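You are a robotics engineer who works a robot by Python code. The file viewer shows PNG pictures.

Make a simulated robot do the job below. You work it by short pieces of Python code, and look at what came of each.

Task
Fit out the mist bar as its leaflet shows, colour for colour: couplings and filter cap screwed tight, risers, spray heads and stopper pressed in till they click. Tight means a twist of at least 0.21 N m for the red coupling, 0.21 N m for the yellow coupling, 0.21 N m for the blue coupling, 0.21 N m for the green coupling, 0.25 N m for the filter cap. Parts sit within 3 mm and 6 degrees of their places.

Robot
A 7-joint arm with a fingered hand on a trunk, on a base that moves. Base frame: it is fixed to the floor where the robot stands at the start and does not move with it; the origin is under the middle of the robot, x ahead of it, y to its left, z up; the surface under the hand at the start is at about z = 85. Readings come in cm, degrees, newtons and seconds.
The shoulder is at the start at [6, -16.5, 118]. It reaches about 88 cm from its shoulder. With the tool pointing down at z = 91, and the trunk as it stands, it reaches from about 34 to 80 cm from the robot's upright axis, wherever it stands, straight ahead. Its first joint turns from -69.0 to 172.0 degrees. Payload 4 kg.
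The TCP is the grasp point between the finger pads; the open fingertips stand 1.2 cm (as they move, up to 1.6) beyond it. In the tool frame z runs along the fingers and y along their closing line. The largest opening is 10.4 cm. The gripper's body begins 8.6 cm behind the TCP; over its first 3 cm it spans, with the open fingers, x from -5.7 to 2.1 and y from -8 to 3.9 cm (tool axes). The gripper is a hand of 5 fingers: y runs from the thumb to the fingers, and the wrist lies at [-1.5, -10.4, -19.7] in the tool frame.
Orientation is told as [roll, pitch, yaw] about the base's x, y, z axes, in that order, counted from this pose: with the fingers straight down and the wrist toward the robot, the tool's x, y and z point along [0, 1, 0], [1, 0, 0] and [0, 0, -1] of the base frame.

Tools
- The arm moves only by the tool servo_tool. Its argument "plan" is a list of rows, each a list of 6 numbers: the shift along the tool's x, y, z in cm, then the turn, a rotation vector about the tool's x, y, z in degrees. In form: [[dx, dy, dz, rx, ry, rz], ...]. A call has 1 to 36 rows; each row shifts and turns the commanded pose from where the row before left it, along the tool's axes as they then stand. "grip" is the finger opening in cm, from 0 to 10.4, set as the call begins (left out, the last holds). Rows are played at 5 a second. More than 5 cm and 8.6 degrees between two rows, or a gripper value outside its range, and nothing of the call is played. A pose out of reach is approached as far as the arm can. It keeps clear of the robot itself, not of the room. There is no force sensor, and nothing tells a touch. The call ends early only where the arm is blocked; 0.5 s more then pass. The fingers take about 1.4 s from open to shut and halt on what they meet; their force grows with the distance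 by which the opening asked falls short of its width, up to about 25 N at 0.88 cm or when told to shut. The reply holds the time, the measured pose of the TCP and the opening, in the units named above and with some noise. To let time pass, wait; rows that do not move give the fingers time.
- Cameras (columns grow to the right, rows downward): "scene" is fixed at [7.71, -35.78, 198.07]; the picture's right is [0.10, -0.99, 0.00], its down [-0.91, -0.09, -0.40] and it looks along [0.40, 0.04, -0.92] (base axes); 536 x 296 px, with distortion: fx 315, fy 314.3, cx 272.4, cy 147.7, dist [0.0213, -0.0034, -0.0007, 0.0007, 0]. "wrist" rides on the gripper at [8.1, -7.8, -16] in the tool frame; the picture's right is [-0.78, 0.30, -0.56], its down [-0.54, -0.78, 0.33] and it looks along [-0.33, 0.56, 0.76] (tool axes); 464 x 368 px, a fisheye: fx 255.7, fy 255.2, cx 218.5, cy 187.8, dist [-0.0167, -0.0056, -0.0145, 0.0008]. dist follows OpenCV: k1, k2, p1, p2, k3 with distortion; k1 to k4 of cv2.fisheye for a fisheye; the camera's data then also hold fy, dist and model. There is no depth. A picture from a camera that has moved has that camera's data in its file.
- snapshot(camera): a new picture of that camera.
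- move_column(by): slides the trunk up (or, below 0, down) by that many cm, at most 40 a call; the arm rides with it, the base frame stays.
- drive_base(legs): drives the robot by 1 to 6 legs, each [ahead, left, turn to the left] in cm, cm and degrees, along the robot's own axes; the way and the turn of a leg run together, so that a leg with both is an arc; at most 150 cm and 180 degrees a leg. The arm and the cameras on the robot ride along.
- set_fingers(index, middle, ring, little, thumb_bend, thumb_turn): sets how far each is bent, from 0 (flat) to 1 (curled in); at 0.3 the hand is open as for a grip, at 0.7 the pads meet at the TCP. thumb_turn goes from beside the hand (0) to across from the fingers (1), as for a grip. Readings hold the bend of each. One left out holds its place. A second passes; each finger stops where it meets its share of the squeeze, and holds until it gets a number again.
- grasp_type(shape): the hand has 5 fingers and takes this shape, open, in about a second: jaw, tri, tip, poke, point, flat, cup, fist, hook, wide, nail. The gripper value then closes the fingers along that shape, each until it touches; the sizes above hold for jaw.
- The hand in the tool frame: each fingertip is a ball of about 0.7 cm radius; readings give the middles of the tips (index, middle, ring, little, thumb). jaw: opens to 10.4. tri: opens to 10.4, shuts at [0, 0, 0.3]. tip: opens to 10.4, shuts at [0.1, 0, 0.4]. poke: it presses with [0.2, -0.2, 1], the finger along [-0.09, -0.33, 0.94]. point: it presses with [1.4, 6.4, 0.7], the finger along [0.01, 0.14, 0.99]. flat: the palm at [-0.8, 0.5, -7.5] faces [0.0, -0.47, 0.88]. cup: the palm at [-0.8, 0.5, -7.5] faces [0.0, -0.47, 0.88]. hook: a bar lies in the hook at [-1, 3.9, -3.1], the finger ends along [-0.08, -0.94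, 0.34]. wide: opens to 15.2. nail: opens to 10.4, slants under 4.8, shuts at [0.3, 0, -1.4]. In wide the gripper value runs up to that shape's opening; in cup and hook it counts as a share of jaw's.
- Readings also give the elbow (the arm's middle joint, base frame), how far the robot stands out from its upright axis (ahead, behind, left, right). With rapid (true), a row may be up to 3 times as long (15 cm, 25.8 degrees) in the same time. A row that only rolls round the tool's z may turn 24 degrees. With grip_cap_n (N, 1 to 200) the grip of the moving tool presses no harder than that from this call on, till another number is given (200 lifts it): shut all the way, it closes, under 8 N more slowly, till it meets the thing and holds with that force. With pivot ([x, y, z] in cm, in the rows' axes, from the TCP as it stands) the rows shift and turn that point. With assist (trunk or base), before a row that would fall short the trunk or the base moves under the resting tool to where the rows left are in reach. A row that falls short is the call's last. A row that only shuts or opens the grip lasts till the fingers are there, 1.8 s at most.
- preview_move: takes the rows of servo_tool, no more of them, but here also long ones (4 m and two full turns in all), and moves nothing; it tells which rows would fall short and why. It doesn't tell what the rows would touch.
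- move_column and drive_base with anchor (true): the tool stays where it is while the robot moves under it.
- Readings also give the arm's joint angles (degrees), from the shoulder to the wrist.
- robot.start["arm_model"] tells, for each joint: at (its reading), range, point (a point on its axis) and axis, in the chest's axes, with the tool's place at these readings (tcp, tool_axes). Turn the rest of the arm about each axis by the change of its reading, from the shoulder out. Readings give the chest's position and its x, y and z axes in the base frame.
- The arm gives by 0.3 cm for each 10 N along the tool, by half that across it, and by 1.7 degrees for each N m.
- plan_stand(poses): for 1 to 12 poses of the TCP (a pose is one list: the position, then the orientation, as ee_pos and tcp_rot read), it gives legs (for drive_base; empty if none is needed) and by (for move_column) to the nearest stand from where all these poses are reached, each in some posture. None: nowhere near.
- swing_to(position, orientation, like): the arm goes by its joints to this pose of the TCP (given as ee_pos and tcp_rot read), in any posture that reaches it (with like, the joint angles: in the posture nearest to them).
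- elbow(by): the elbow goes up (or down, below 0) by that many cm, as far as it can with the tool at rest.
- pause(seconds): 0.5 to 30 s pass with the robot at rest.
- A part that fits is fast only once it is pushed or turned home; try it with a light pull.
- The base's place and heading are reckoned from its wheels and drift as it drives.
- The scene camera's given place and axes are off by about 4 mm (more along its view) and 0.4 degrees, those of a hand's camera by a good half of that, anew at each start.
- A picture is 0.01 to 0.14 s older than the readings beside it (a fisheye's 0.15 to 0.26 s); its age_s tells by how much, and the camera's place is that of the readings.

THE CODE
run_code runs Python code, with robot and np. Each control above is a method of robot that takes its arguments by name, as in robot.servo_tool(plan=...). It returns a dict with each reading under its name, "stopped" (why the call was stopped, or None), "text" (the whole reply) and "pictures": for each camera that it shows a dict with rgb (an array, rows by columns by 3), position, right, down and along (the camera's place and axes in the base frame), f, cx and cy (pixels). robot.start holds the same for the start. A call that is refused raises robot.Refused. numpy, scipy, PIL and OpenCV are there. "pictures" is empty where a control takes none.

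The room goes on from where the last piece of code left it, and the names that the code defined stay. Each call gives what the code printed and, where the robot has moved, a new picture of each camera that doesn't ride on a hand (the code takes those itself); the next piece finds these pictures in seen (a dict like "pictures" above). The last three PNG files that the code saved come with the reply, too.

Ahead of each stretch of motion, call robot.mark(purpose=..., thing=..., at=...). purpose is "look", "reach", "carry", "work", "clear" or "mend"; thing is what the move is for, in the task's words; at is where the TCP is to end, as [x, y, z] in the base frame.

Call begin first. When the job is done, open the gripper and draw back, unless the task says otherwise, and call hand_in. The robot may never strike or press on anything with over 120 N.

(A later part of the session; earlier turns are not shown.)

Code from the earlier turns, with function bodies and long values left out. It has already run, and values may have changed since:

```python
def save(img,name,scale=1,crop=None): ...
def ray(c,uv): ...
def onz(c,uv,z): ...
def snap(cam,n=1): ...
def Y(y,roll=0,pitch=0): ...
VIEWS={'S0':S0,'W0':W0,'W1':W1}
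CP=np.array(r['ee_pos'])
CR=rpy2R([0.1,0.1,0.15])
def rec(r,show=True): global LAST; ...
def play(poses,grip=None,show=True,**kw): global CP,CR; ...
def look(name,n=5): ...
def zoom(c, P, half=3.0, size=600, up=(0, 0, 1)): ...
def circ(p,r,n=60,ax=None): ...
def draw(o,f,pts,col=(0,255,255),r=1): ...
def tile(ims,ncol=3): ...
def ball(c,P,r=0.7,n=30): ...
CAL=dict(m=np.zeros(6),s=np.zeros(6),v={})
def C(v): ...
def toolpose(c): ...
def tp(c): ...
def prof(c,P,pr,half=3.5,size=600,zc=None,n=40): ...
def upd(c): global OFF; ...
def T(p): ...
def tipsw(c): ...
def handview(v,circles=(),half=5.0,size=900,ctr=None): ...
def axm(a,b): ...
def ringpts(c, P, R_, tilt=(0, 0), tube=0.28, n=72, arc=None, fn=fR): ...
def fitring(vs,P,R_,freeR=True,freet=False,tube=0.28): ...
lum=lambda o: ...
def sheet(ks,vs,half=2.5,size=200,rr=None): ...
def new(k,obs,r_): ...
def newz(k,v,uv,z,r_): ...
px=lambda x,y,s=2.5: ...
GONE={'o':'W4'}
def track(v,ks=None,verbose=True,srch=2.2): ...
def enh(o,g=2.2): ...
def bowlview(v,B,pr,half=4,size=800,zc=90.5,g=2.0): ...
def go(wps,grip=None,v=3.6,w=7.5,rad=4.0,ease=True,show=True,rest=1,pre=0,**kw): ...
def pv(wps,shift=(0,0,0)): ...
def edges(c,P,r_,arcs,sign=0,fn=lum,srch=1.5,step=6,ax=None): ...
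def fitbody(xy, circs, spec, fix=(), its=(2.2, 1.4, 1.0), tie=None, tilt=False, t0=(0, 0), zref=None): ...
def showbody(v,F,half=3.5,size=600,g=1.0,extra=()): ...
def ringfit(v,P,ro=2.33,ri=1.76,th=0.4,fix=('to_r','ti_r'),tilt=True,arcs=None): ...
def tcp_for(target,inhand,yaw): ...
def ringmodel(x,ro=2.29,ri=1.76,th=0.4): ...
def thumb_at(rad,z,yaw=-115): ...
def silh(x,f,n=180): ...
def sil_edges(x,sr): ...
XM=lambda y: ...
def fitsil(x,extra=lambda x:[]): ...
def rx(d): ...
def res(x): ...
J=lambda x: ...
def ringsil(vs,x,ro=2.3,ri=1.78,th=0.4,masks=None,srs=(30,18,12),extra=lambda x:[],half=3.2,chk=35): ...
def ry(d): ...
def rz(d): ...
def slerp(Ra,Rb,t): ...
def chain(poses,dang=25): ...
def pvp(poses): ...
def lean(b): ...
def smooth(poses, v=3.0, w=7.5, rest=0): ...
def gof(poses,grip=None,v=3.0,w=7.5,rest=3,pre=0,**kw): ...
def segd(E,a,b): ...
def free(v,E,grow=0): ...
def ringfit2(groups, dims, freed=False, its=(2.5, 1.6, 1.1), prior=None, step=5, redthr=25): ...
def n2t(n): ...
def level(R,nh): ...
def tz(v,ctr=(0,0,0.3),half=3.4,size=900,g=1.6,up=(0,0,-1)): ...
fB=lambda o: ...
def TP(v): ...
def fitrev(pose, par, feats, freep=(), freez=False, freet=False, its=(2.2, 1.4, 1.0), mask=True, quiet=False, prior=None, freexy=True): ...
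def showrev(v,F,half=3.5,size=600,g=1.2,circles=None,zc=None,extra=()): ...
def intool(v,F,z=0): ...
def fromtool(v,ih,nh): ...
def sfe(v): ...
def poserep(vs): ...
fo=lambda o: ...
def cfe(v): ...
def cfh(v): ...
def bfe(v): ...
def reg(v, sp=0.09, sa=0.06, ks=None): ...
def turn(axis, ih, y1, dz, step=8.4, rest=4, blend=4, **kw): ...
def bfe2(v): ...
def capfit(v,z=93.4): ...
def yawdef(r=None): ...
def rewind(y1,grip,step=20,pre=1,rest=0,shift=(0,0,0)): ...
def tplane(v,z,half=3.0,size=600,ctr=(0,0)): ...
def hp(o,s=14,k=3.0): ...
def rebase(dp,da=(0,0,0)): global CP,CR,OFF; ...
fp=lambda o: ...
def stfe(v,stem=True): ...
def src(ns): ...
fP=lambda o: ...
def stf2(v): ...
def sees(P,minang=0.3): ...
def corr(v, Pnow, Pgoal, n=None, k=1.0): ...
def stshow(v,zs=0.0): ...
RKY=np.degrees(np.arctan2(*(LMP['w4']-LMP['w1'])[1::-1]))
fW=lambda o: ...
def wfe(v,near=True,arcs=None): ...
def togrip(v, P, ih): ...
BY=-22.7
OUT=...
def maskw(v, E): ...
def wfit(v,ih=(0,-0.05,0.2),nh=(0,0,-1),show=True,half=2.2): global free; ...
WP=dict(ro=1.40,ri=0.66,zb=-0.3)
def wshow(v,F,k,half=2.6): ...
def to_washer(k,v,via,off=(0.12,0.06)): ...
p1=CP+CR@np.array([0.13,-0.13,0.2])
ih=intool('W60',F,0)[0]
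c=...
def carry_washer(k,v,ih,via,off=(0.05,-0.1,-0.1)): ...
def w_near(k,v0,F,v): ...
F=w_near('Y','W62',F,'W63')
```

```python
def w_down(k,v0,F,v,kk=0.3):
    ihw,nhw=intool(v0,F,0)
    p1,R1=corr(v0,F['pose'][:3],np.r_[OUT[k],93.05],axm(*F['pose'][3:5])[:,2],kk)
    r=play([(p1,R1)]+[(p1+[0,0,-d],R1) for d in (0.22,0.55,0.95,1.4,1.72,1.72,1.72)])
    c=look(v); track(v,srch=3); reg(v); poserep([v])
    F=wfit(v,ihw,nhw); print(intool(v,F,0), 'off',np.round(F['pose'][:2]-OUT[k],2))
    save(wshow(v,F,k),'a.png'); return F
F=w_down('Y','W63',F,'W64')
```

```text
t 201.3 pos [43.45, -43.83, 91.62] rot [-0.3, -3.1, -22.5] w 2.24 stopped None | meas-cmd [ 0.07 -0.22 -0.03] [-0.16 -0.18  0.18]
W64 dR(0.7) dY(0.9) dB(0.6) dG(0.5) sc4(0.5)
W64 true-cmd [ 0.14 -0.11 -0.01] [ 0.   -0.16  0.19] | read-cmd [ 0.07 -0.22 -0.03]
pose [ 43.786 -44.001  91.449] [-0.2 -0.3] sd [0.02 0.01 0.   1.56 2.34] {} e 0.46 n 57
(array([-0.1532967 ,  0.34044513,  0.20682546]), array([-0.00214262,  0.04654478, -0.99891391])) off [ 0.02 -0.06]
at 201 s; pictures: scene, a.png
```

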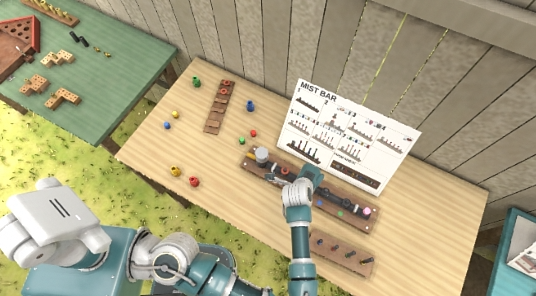

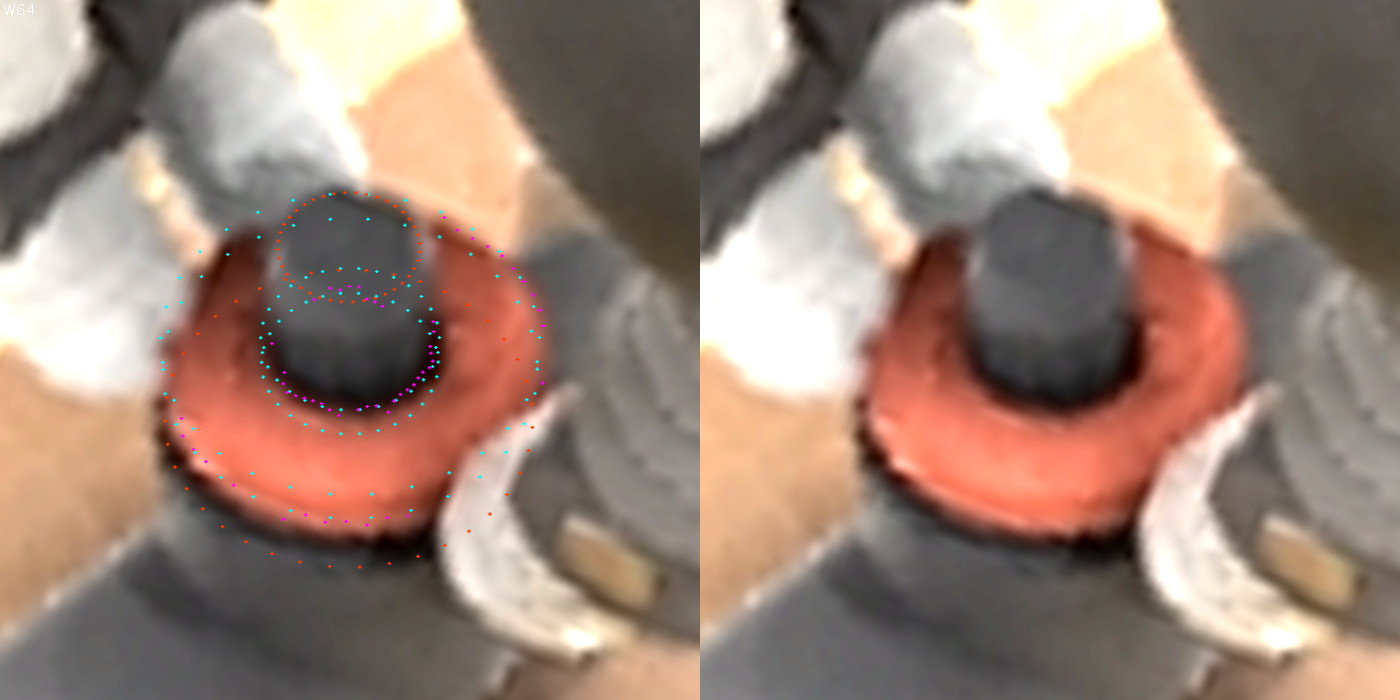

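```python
def w_let(k,v):
    robot.mark(purpose='clear',thing='washer',at=[float(CP[0]),float(CP[1]),95])
    r=play([(CP.copy(),CR)],grip=3.1)
    c=look(v); track(v,srch=3); reg(v); poserep([v])
    Fm=dict(pose=np.r_[OUT[k],91.0,0,0],par=WP,feats=wfe(v),D=[])
    save(wshow(v,Fm,k),'a.png')
w_let('Y','W65')
# wall: the bright plank gap seen in W42, W51, W58 is one vertical line
def vline(obs):
    A=[];b=[]
    for v,uv in obs:
        c=C(v); d=ray(c,np.array(uv,float))[:2]; d/=np.linalg.norm(d); n=np.array([-d[1],d[0]]); A.append(n); b.append(n@c['position'][:2])
    x=np.linalg.lstsq(np.array(A),np.array(b),rcond=None)[0]; return x,np.round(np.array(A)@x-b,2)
print(vline([('W42',(543/2.5,341/2.5)),('W42',(760/2.5,163/2.5)),('W51',(570/2.5,226/2.5)),('W51',(700/2.5,105/2.5)),('W58',((1178-736)/2,212/2)),('W58',((1310-736)/2,92/2))]))
for v,uv in [('W42',(427/2.5,190/2.5)),('W42',(590/2.5,395/2.5)),('W51',(450/2.5,103/2.5)),('W51',(685/2.5,358/2.5)),('W51',(390/2.5,57/2.5))]: print(v,np.round(onz(C(v),np.array(uv),85),1))
print(vline([('W42',(427/2.5,190/2.5)),('W42',(560/2.5,12/2.5)),('W51',(452/2.5,100/2.5)),('W51',(525/2.5,5/2.5))]))
print(vline([('W42',(850/2.5,412/2.5)),('W42',(1150/2.5,257/2.5)),('W51',(690/2.5,355/2.5)),('W51',(1100/2.5,103/2.5))]))
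```

```text
t 202.6 pos [43.27, -43.6, 91.65] rot [0.0, -2.9, -22.5] w 3.04 stopped None | meas-cmd [-0.11  0.01  0.  ] [ 0.19 -0.11  0.2 ]
W65 dR(0.6) dB(0.2) dG(0.2)
W65 true-cmd [ 0.05 -0.03 -0.06] [ 0.02 -0.2   0.24] | read-cmd [-0.11  0.01  0.  ]
(array([ 551.69616458, -160.24351373]), array([ 7.64,  5.66, -8.68, -9.37,  2.2 ,  2.55]))
W42 [ 89.6 -15.5  85. ]
W42 [ 84.7 -28.   85. ]
W51 [97.5  3.  85. ]
W51 [ 89.6 -15.1  85. ]
W51 [98.6  7.6 85. ]
(array([300.04979144,   4.95230689]), array([ 0.75, -0.7 , -0.22,  0.17]))
(array([-104.74562433,  127.59216267]), array([-0.31,  0.32, -0.02,  0.01]))
at 203 s; pictures: scene, a.png
```

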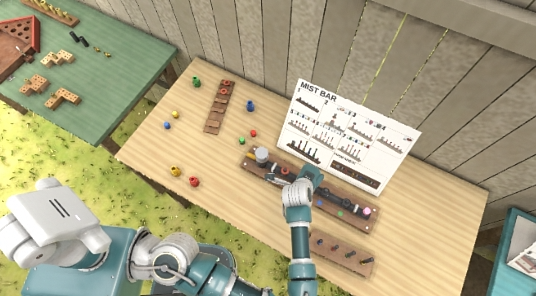

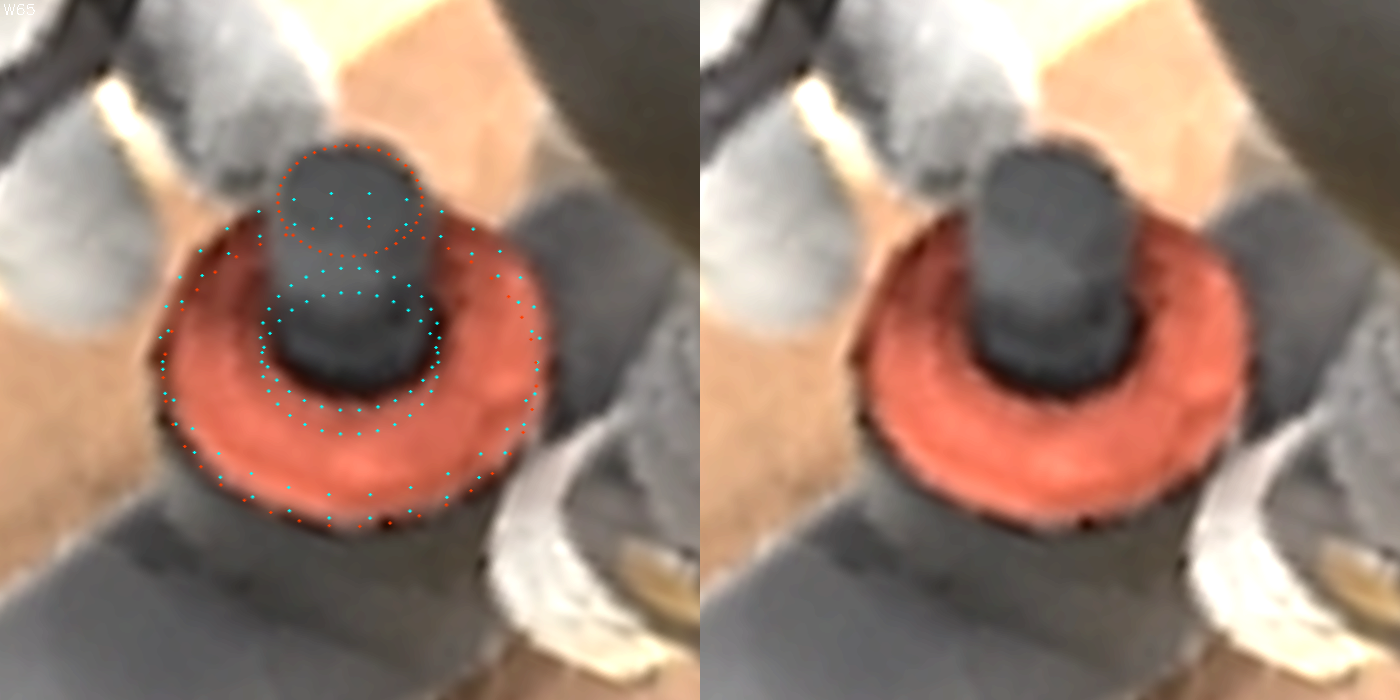

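```python
print(vline([('W42',(427/2.5,190/2.5)),('W42',(560/2.5,12/2.5)),('W51',(690/2.5,355/2.5)),('W51',(1100/2.5,103/2.5))]))
print(vline([('W51',(570/2.5,226/2.5)),('W51',(700/2.5,105/2.5)),('W58',((1178-736)/2,212/2)),('W58',((1310-736)/2,92/2))]))
F=to_washer('w3','W66',[99.5,((57,-27,102),-16)]); print(tp(VIEWS['W66']))
```

```text
(array([ 90.01215584, -15.3896392 ]), array([ 0.08, -0.08,  0.  , -0.  ]))
(array([90.72792254, -5.32093685]), array([ 0.02, -0.02, -0.01,  0.01]))
t 207.8 pos [80.89, -7.66, 88.66] rot [-0.1, 0.0, -7.6] w 3.10 stopped None | meas-cmd [-0.01  0.11  0.06] [-0.1   0.01  0.14]
W66 w3(0.8) cBh(0.2)
W66 true-cmd [ 0.11  0.02 -0.13] [-0.02 -0.13  0.11] | read-cmd [-0.01  0.11  0.06]
pose [80.902 -7.87  86.753] [0. 0.] sd [0.01 0.01 0.   0.   0.  ] {} e 0.32 n 133
(array([-0.13435406, -0.09797629,  1.71292026]), array([ 3.00729974e-05,  2.32892627e-03, -9.99997288e-01])) [[0.98, 2.27, 0.34], [-0.8, 2.2, 0.26], [-2.51, -0.7, -5.58], [-3.67, -0.73, -6.22], [-0.01, -2.32, 0.28]] [91.6, 24.4, -111.6, 61.8, -112.1, 48.6, -119.6]
tool by camera [81.03 -7.8  88.48] [ 0.01 -0.15 -7.65] | minus cmd [ 0.13 -0.03 -0.12] [-0.01 -0.14  0.09]
at 208 s; pictures: scene, a.png
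```

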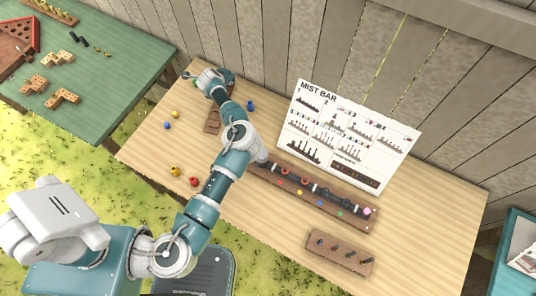

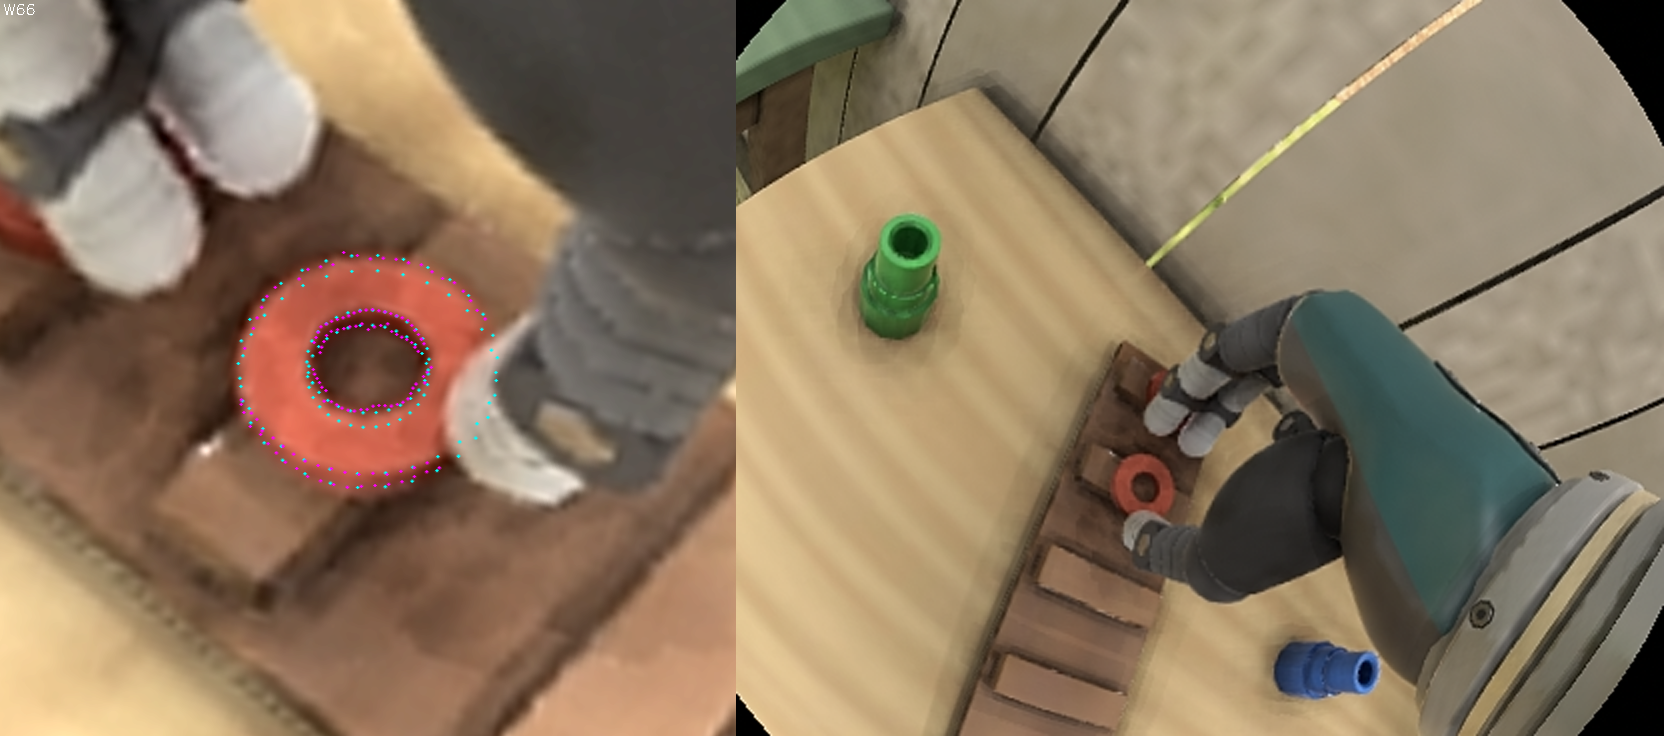

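```python
def w_grab(v0,F,v1,v2,z=86.88):
    p1=togrip(v0,F['pose'][:3],(0.0,0.07,0.19)); p1[2]=z
    r=gof([(p1+[0,0,0.7],CR),(p1,CR)],v=0.8,rest=2)
    c=look(v1,3); print(tp(c)); zz=(LAST['ee_pos'][2]+toolpose(c)[0][2])/2
    F=fitrev(fromtool(v1,(0,0,zz-86.75),(0,0,-1))*[1,1,1,0,0],WP,wfe(v1)); ih=intool(v1,F,0)[0]; print(zz,ih)
    ims=[tz(v,half=3,size=600)[0] for v in ['W52',v1]]
    if abs(zz-86.96)<0.13 and np.abs(ih[:2]).max()<0.2:
        r=play([(CP.copy(),CR)],grip=0,grip_cap_n=3)
        c=look(v2,3); F=wfit(v2); print(intool(v2,F,0), r['fingertips']); ims.append(tz(v2,half=3,size=600)[0])
    save(tile(ims,3),'a.png'); return F
F=w_grab('W66',F,'W67','W68')
```

```text
t 209.4 pos [80.76, -7.96, 86.96] rot [-0.1, -0.3, -7.6] w 3.04 stopped None | meas-cmd [ 0.04 -0.08  0.08] [-0.14 -0.28  0.14]
tool by camera [80.85 -8.02 86.84] [-0.15 -0.27 -7.66] | minus cmd [ 0.13 -0.14 -0.04] [-0.18 -0.24  0.08]
pose [81.059 -7.968 86.689] [-0. -0.] sd [0.01 0.01 0.   0.   0.  ] {} e 0.33 n 129
86.89891755507065 [0.07878621 0.20145934 0.14965072]
at 209 s; pictures: scene, a.png
```

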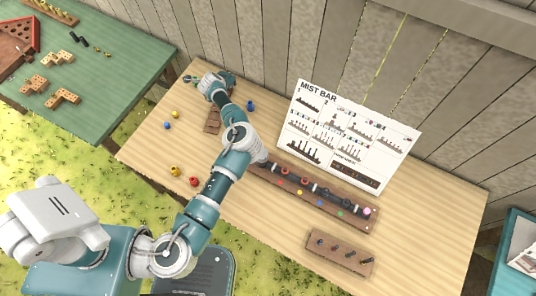

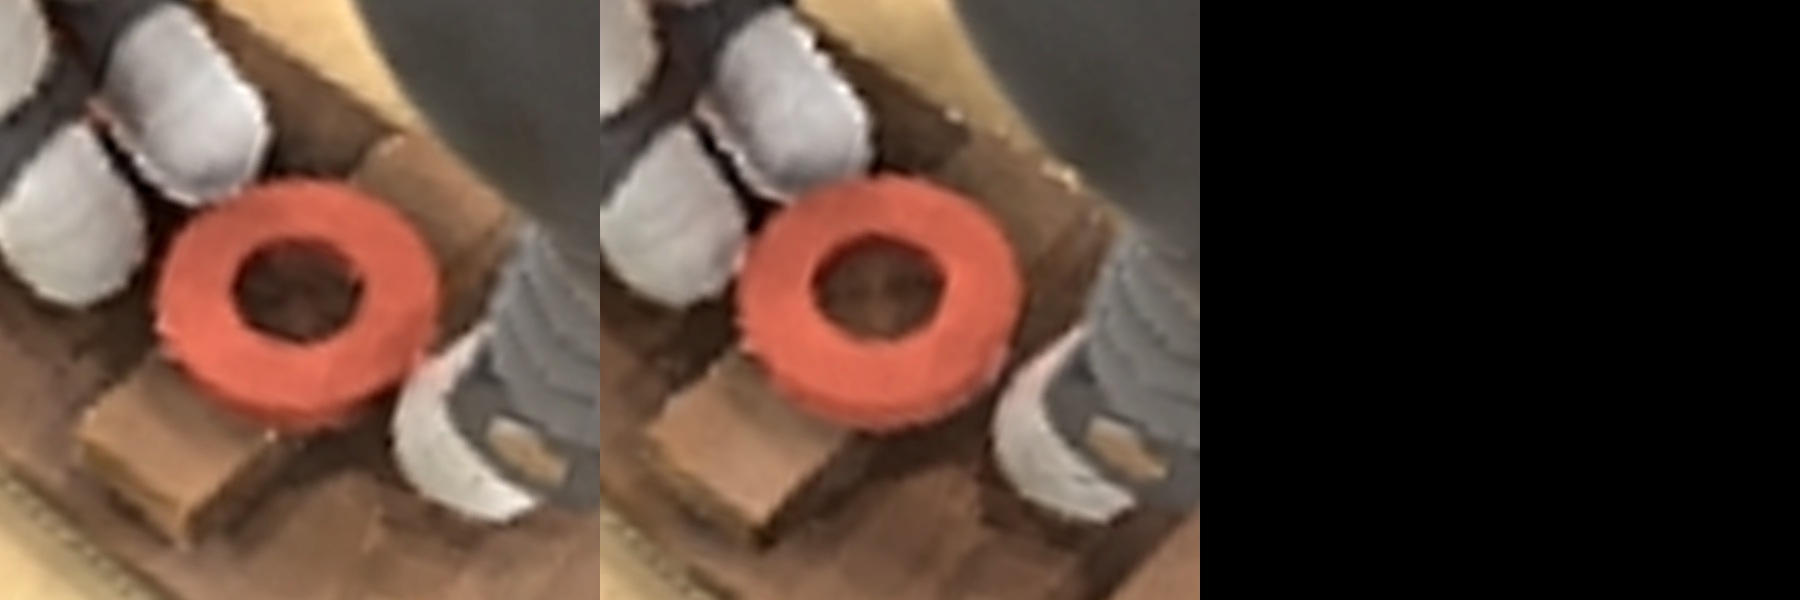

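```python
r=play([(CP+CR@np.array([0.06,0.1,0]),CR)]*4,grip=0,grip_cap_n=3)
c=look('W68',3); F=wfit('W68'); print(intool('W68',F,0), r['fingertips'])
save(tile([tz(v,half=3,size=600)[0] for v in ['W61','W68']],2),'a.png')
```

```text
t 210.6 pos [80.75, -7.92, 86.81] rot [-0.1, -0.2, -7.6] w 2.32 stopped None | meas-cmd [-0.08 -0.09 -0.07] [-0.13 -0.18  0.14]
pose [81.091 -7.959 86.573] [-4.8  4.1] sd [0.01 0.01 0.   1.28 1.54] {} e 0.38 n 79
(array([0.09530787, 0.23707642, 0.20062865]), array([ 0.09026128,  0.06192887, -0.9939908 ])) [[0.97, 1.8, 0.44], [-0.92, 1.8, 0.35], [-2.49, -0.65, -5.99], [-3.64, -0.73, -6.69], [-0.01, -1.96, 0.26]]
at 211 s; pictures: scene, a.png
```

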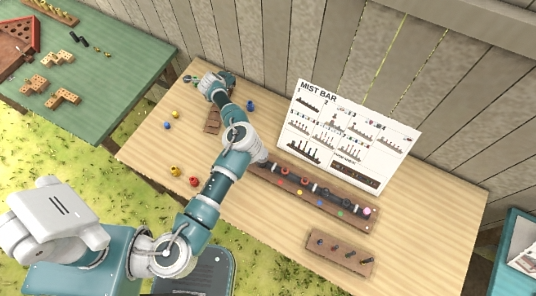

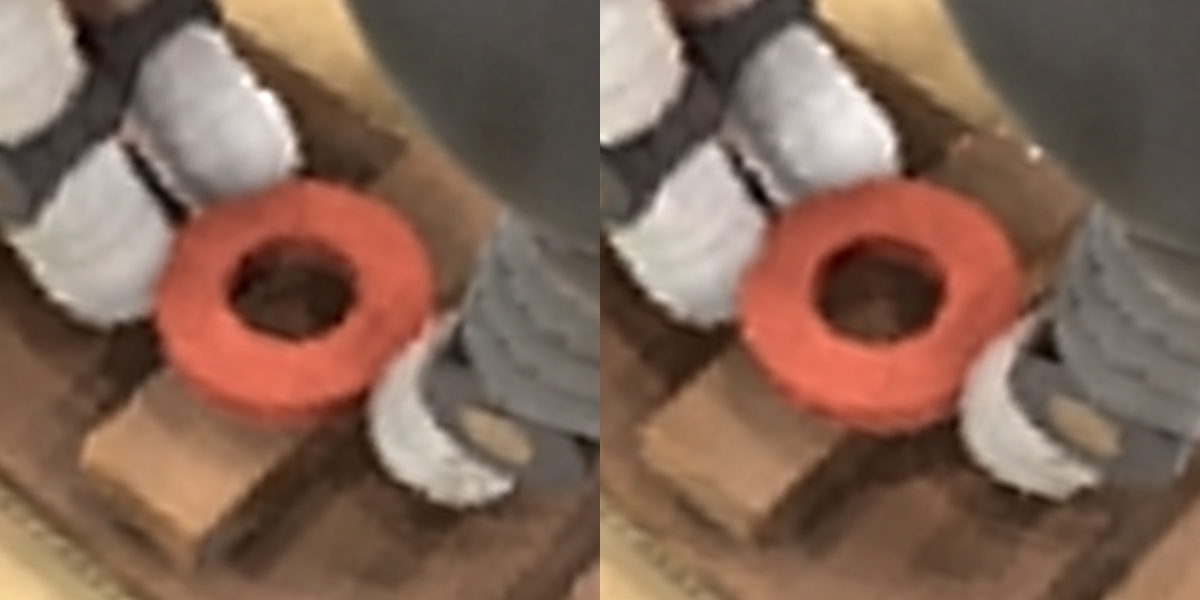

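```python
GONE['w3']='W67'
F=carry_washer('B','W69',(0.08,0.15,0.12),[((56,-27,101.5),-16)],off=(0.14,-0.2,-0.1))
```

```text
t 216.2 pos [40.29, -51.4, 93.86] rot [0.0, -0.2, -22.6] w 2.23 stopped None | meas-cmd [-0.07 -0.26 -0.11] [-0.08 -0.18  0.1 ]
W69 dR(1.3) dY(1.0) dB(1.1) dG(0.9) sc4(0.6)
W69 true-cmd [ 0.13 -0.2  -0.12] [-0.12 -0.18  0.15] | read-cmd [-0.07 -0.26 -0.11]
[[0.97, 1.8, 0.44], [-0.88, 1.71, 0.21], [-2.5, -0.63, -6.09], [-3.73, -0.74, -6.56], [-0.01, -1.96, 0.26]]
pose [ 40.642 -51.301  93.727] [-0.4  1.6] sd [0.01 0.01 0.   1.04 1.46] {} e 0.29 n 80
(array([0.09417305, 0.12458271, 0.11989391]), array([ 0.01583339,  0.02665559, -0.99951928])) off [-0.03  0.02]
at 216 s; pictures: scene, a.png
```

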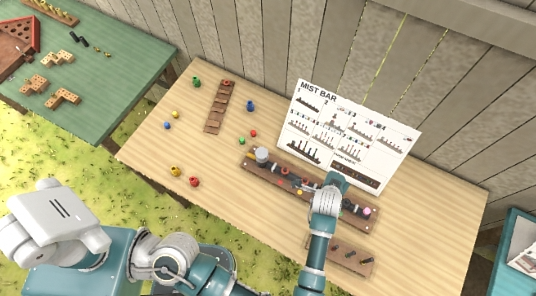

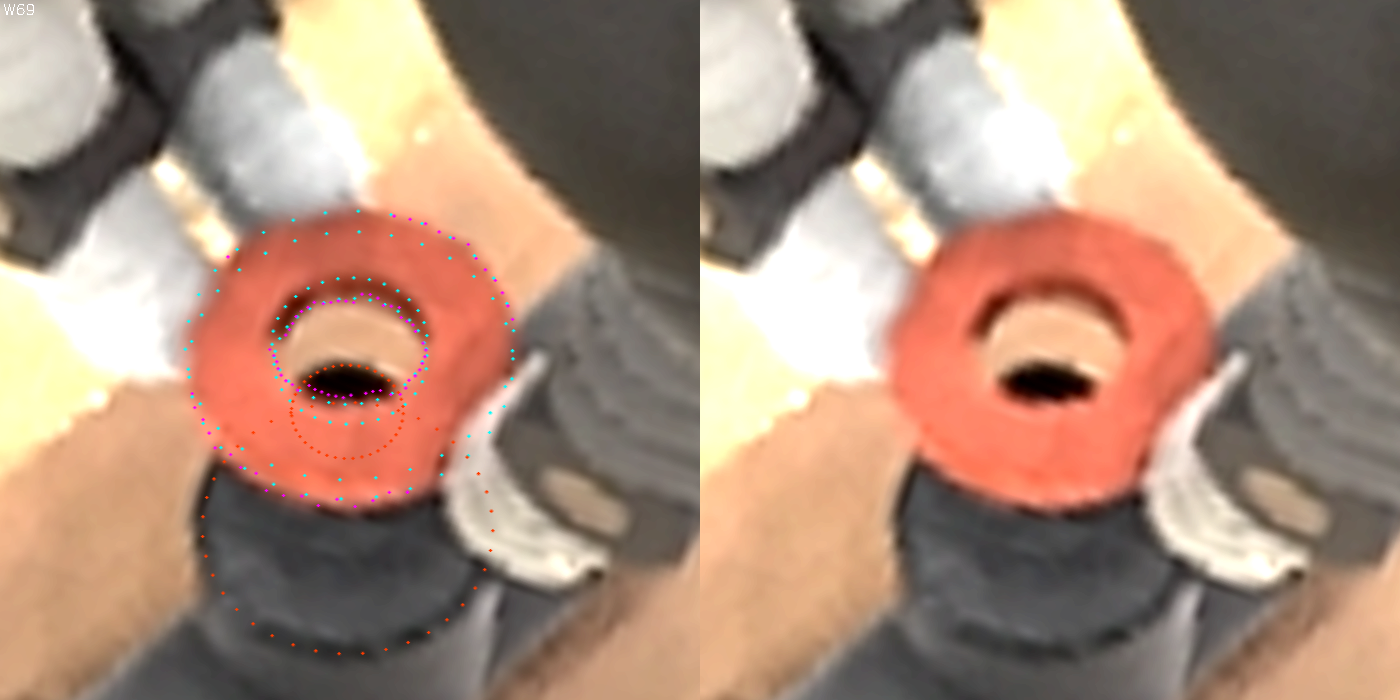

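```python
ihw,nhw=intool('W69',F,0)
p1=CP+[0.0,-0.02,0]
r=play([(p1+[0,0,-d],CR) for d in (0.3,0.6,0.85,1.1,1.45,1.85,2.2,2.38,2.38,2.38)])
v='W70'; c=look(v); track(v,srch=3); reg(v); poserep([v])
F=wfit(v,ihw,nhw); print(intool(v,F,0), 'off',np.round(F['pose'][:2]-OUT['B'],2)); save(wshow(v,F,'B'),'a.png')
```

```text
t 218.3 pos [40.56, -51.15, 91.65] rot [-0.1, -0.6, -22.5] w 2.23 stopped None | meas-cmd [0.2  0.01 0.06] [-0.32 -0.52  0.2 ]
W70 dR(0.4) dY(0.8) dB(0.7) dG(0.8) sc4(0.5)
W70 true-cmd [ 0.25 -0.1   0.1 ] [-0.31 -0.65  0.19] | read-cmd [0.2  0.01 0.06]
pose [ 40.913 -51.538  91.574] [1.7 4.8] sd [0.01 0.02 0.   1.53 2.08] {} e 0.30 n 35
(array([-0.14228757,  0.38623613,  0.12332519]), array([ 0.00342315,  0.10185532, -0.99479333])) off [ 0.24 -0.22]
at 221 s; pictures: scene, a.png
```

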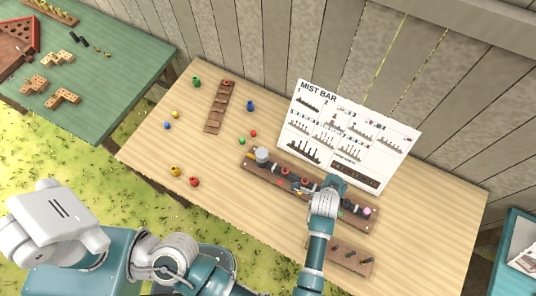

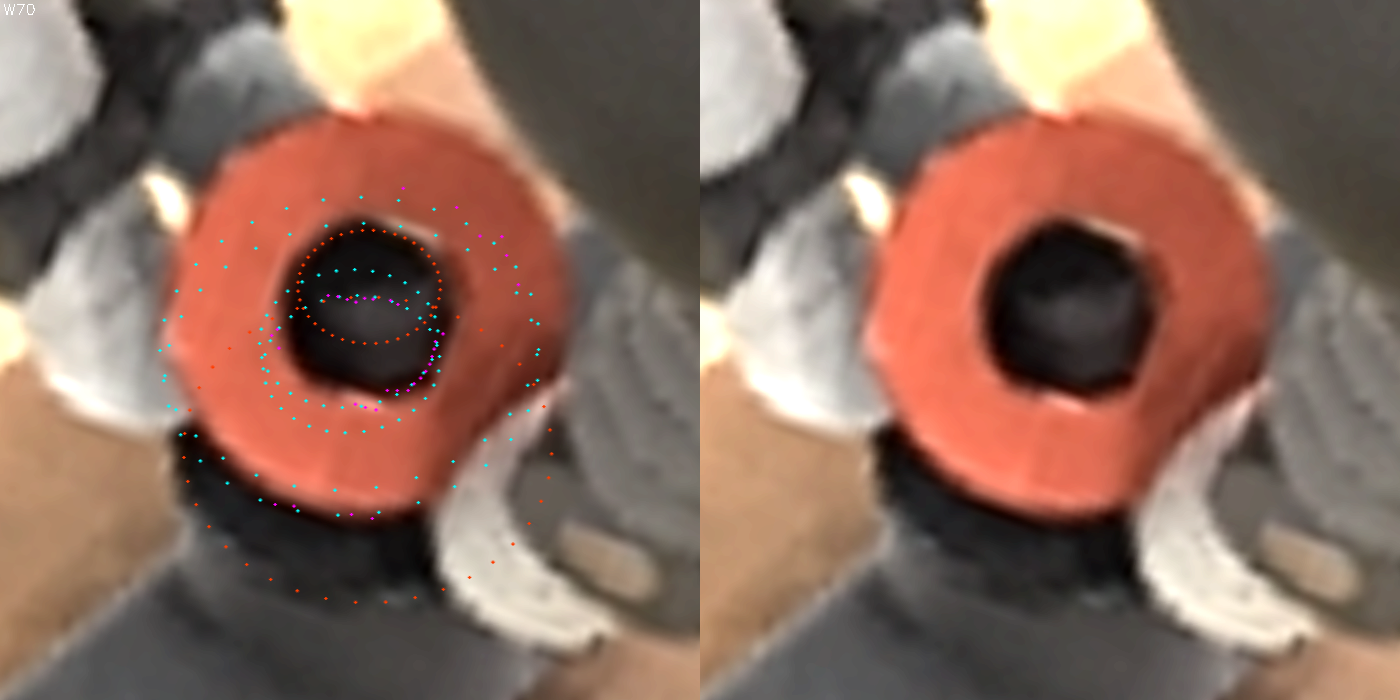

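```python
v='W70'; c=C(v); print(VIEWS[v]['tips'])
d=c['position']-np.r_[OUT['B'],92.6]; d/=np.linalg.norm(d)
P0=onz(c,zoom(c,F['pose'][:3]-[0,0,0.15],2.6,700)[2](np.array([369,306.])),92.7)
f0=free; free=lambda v,E,grow=0: np.ones(len(E),bool)
try:
    x=np.r_[P0,n2t(d)]
    Fx=fitrev(x,dict(WP,ri=0.66),[('c',v,0.0,'ro',[(-180,174)],1,fW),('c',v,0.0,'ri',[(-180,174)],-1,fW)],freet=True,freez=True,its=(3,2,1.5))
finally: free=f0
print(intool(v,Fx,0),axm(*Fx['pose'][3:5])[:,2],d)
a=showrev(v,Fx,3,800,1.8,extra=[(np.r_[OUT['B'],90.6],1.4),(np.r_[OUT['B'],92.58],0.5)])
o,f,_=zoom(c,Fx['pose'][:3],3,800); o=enh(o,1.8)
for P in tipsw(VIEWS[v])[[0,1,4]]: draw(o,f,ball(c,P),(0,255,0))
save(np.hstack([a,o]),'a.png')
s=snap('scene',6); VIEWS['S4']=s; o,f,_=zoom(C('S4'),np.r_[OUT['B'],92],6,700); save(enh(o,1.3),'b.png')
```

```text
[[ 0.82  1.61  0.29]
 [-0.86  1.68  0.21]
 [-2.5  -0.63 -6.09]
 [-3.73 -0.74 -6.56]
 [ 0.05 -1.57  0.21]]
pose [ 40.507 -50.949  92.849] [-33.8 -27.4] sd [0.03 0.08 0.11 3.48 3.93] {} e 0.48 n 113
(array([ 0.24546301, -0.19794606, -1.16010262]), array([ 0.32798198, -0.59599654, -0.73295016])) [-0.4332847   0.53509647  0.72521455] [-0.21900069  0.56590784  0.79485031]
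at 226 s; pictures: a.png, b.png
```

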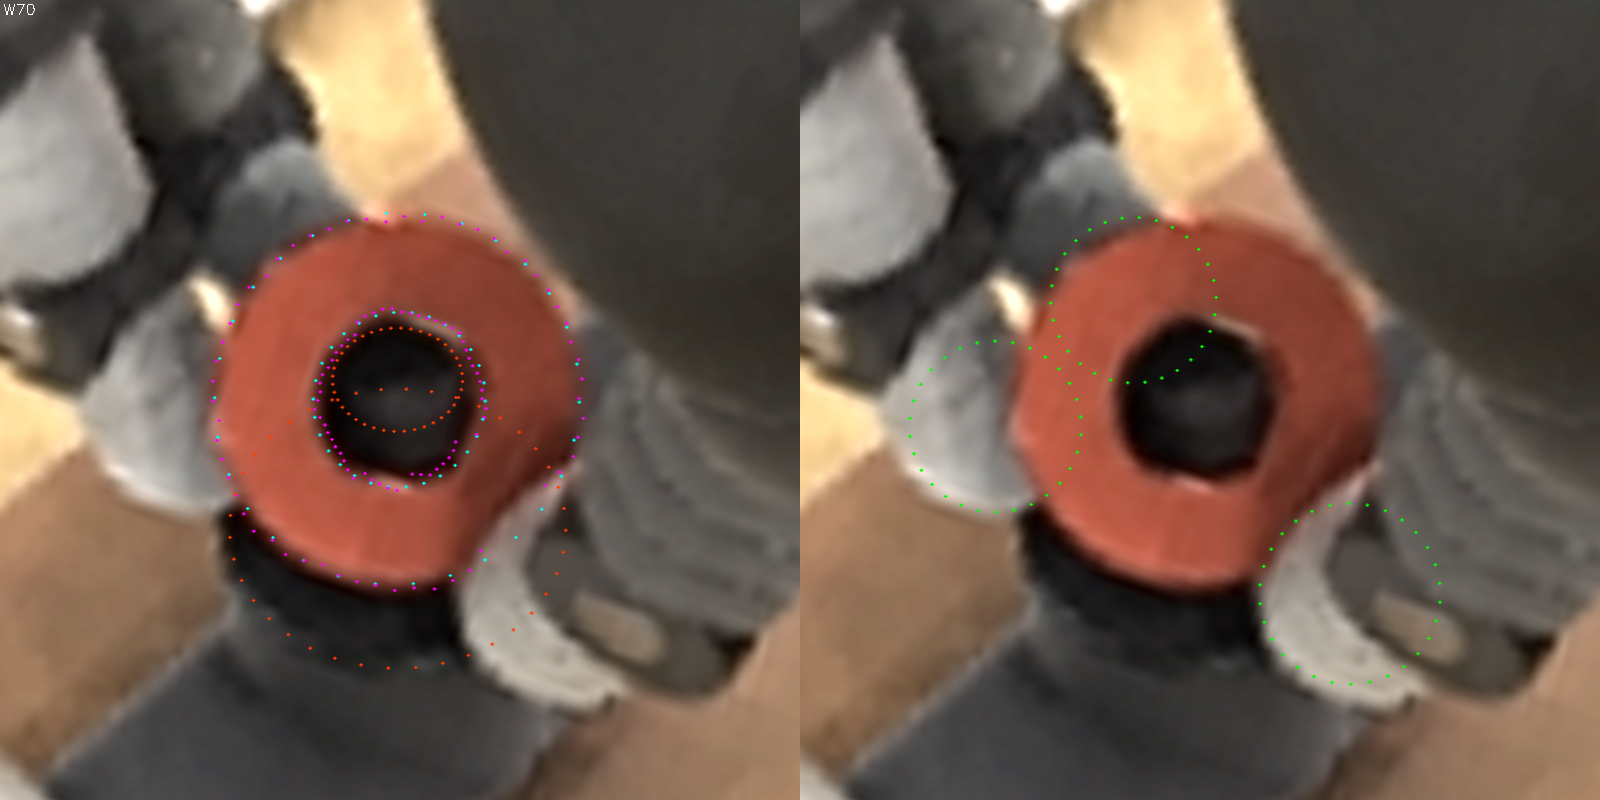

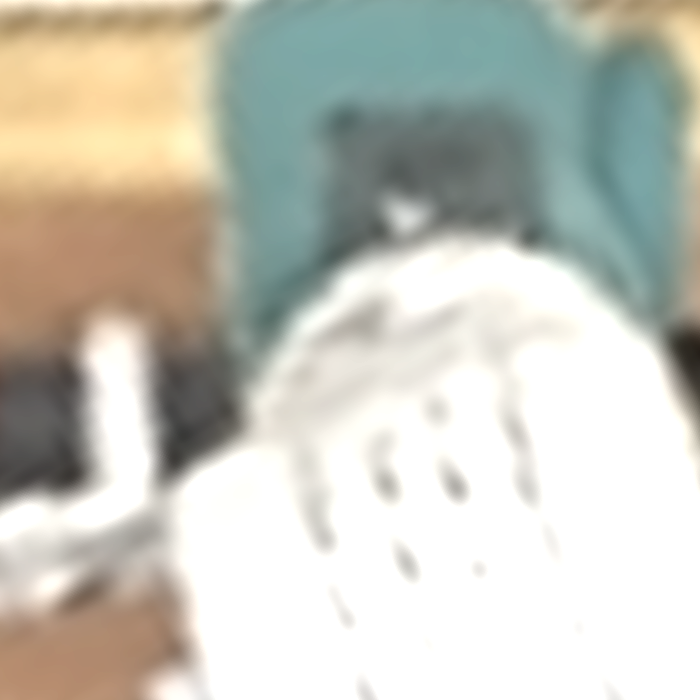

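```python
rr=robot.snapshot(camera='wrist'); print(rr['text'][:900])
LAST_=LAST
c=look('W71',2); 
if 'fingertips' in rr: VIEWS['W71']['tips']=np.array(rr['fingertips'])
save(tile([tz(v,half=3,size=650,g=1.8)[0] for v in ['W69','W70','W71']],3),'a.png')
```

```text
taken
at 229 s; pictures: a.png
```

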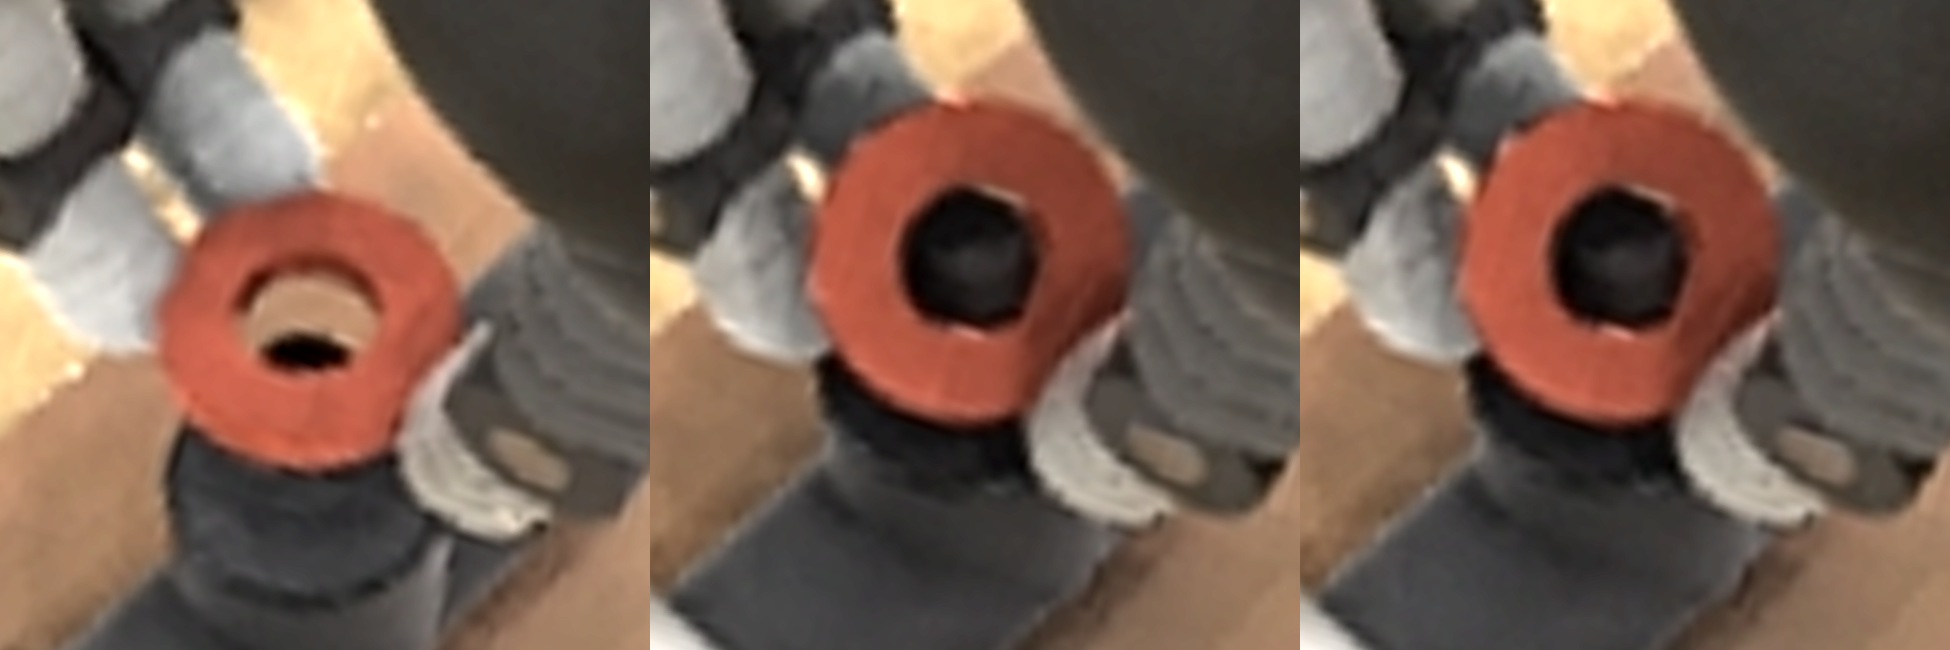

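```python
robot.mark(purpose='mend',thing='washer',at=[float(CP[0]),float(CP[1]),92.0])
p1=CP+[0.04,-0.09,0.42]
r=play([(CP+(p1-CP)*t,CR) for t in (0.35,0.7,1,1,1,1)])
v='W72'; c=look(v,2); track(v,srch=3); reg(v); poserep([v]); print(r['fingertips'])
save(tile([tz(v,half=3,size=650,g=1.8)[0] for v in ['W69','W71','W72']],3),'a.png')
```

```text
t 231.1 pos [40.47, -51.44, 91.77] rot [0.0, -0.2, -22.6] w 2.21 stopped None | meas-cmd [ 0.07 -0.19 -0.24] [-0.08 -0.18  0.1 ]
W72 dY(0.7) dB(0.3) dG(0.4) sc4(0.4)
W72 true-cmd [ 0.08 -0.21 -0.26] [-0.11 -0.22  0.18] | read-cmd [ 0.07 -0.19 -0.24]
[[0.82, 1.61, 0.29], [-0.91, 1.52, 0.26], [-2.5, -0.63, -6.09], [-3.73, -0.74, -6.56], [0.05, -1.57, 0.21]]
at 233 s; pictures: scene, a.png
```

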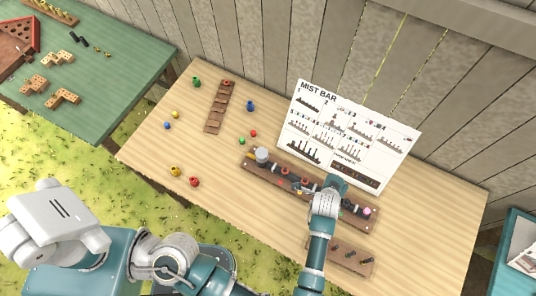

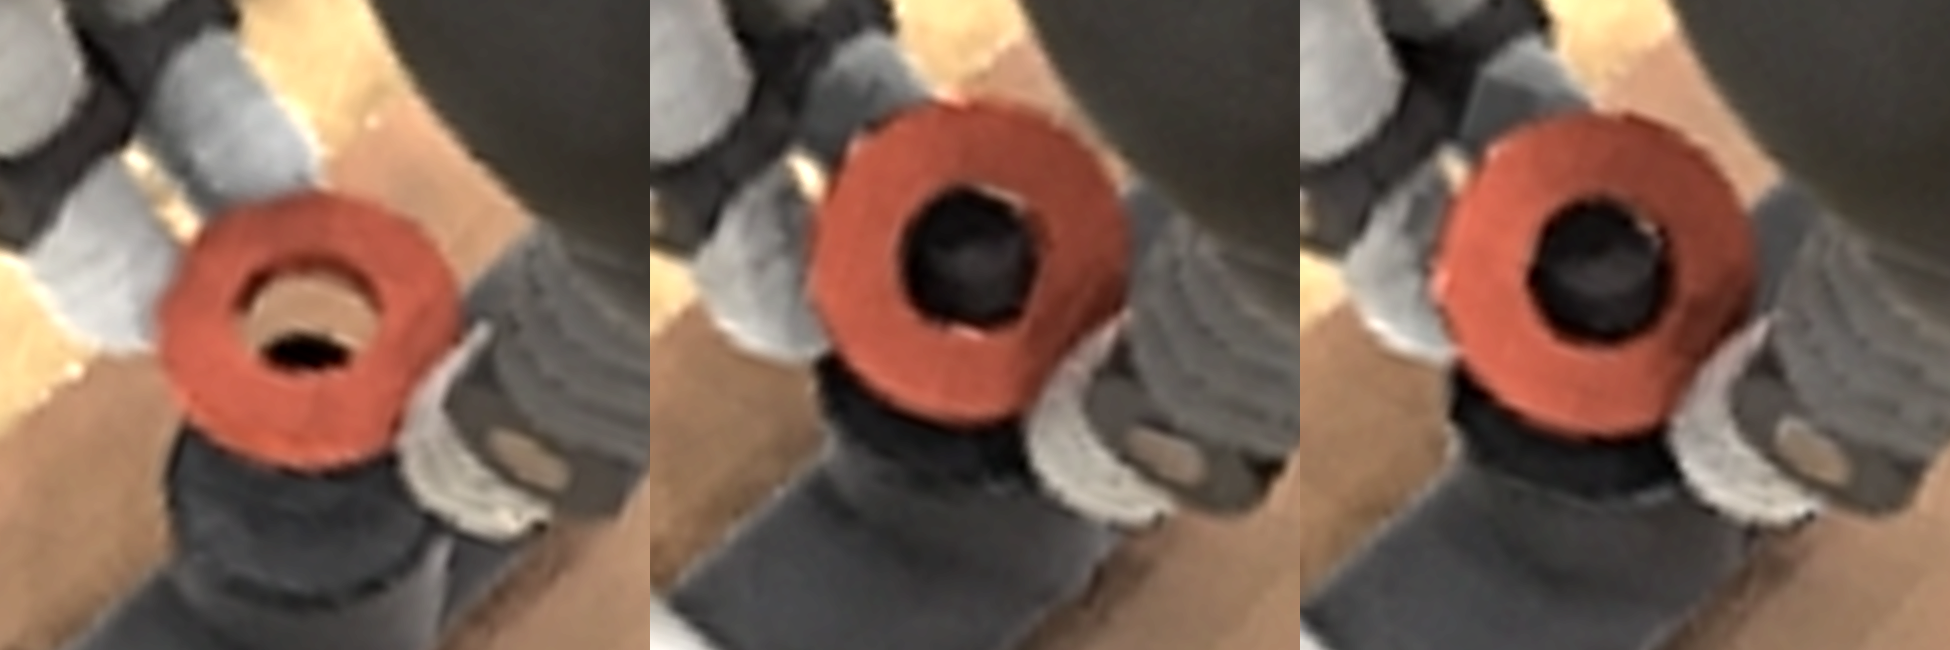

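```python
p1=CP+[0.05,0.0,0.38]
r=play([(CP+(p1-CP)*t,CR) for t in (0.35,0.7,1,1,1,1)])
v='W73'; c=look(v,2); track(v,srch=3); reg(v); poserep([v]); print(r['fingertips'])
def wz(v,k,half=3,size=650,g=1.8,z=92.3):
    o,f,_=zoom(C(v),np.r_[OUT[k],z],half,size); o=enh(o,g); draw(o,f,circ(np.r_[OUT[k],92.58],0.5,20),(0,255,255)); draw(o,f,circ(np.r_[OUT[k],90.6],1.42,30),(0,255,255)); return o
save(tile([wz(v,'B') for v in ['W70','W72','W73']],3),'a.png')
```

```text
t 235.8 pos [40.43, -51.35, 92.2] rot [0.0, -0.2, -22.6] w 2.18 stopped None | meas-cmd [-0.02 -0.1  -0.19] [-0.08 -0.18  0.1 ]
W73 dR(1.4) dY(1.8) dB(1.5) dG(1.4) sc4(1.4)
W73 true-cmd [ 0.07 -0.19 -0.18] [-0.08 -0.28  0.16] | read-cmd [-0.02 -0.1  -0.19]
[[0.82, 1.61, 0.29], [-0.91, 1.52, 0.26], [-2.5, -0.63, -6.09], [-3.73, -0.74, -6.56], [0.06, -1.77, 0.2]]
at 236 s; pictures: scene, a.png
```

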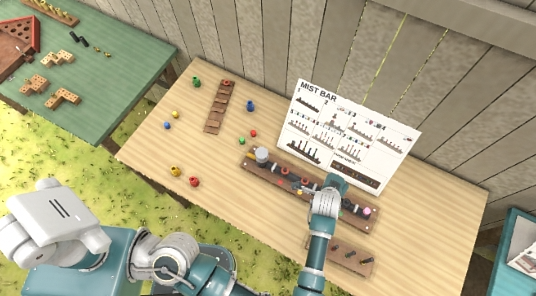

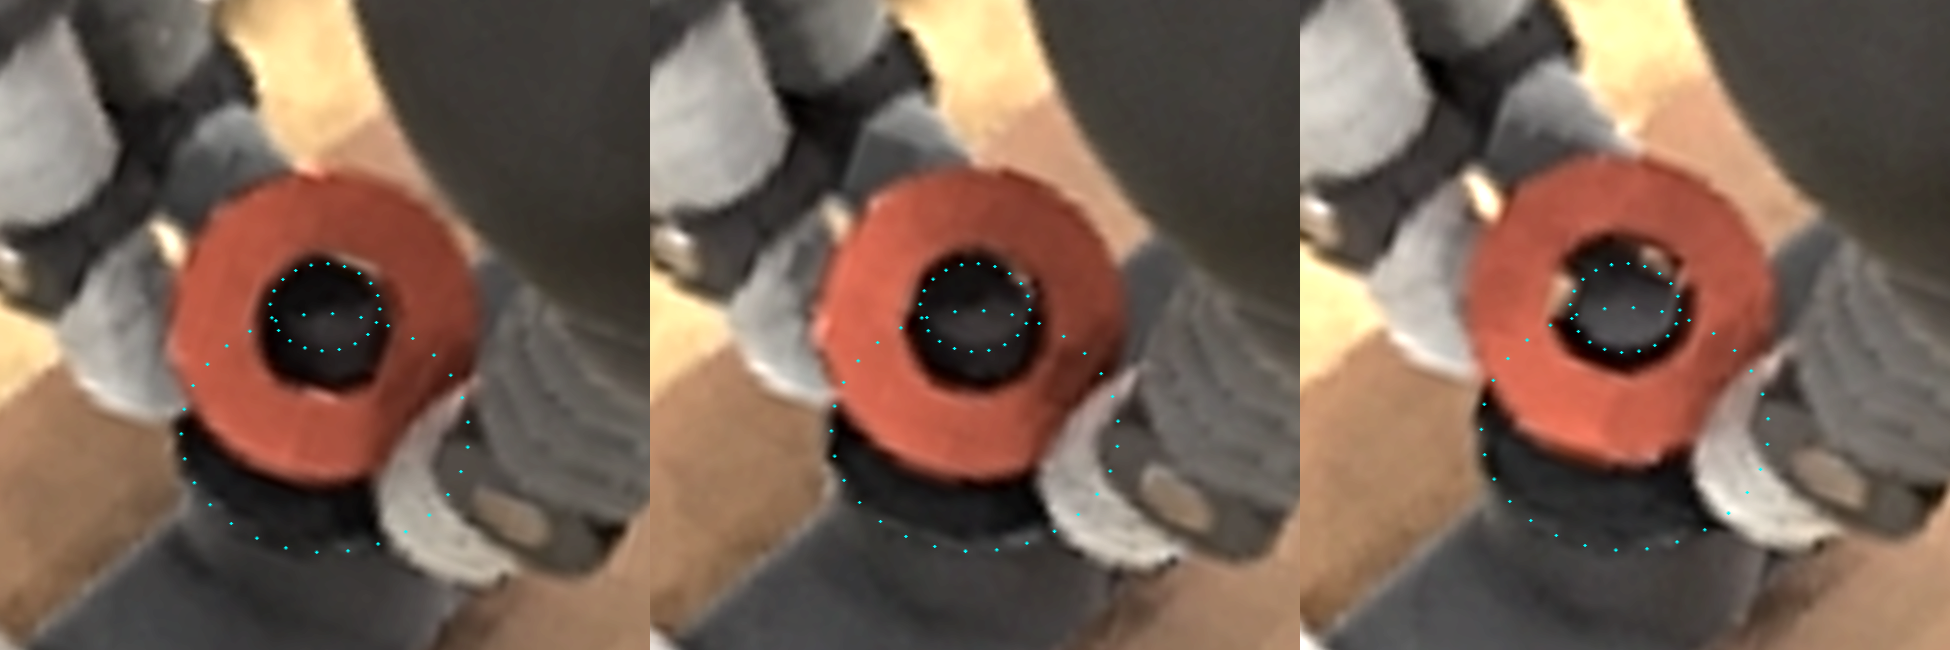

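```python
c=look('W73b',8); CAL['v']['W73b']=CAL['v']['W73'].copy()
for k in ['position','right','down','along']: VIEWS['W73b'][k]=VIEWS['W73'][k]
ims=[]
for v,z in [('W69',93.55),('W73b',92.7)]:
    o,f,_=zoom(C(v),np.r_[OUT['B'],z],2.0,900); ims.append(enh(o,1.7))
save(tile(ims,2),'a.png')
```

```text
at 236 s; pictures: a.png
```

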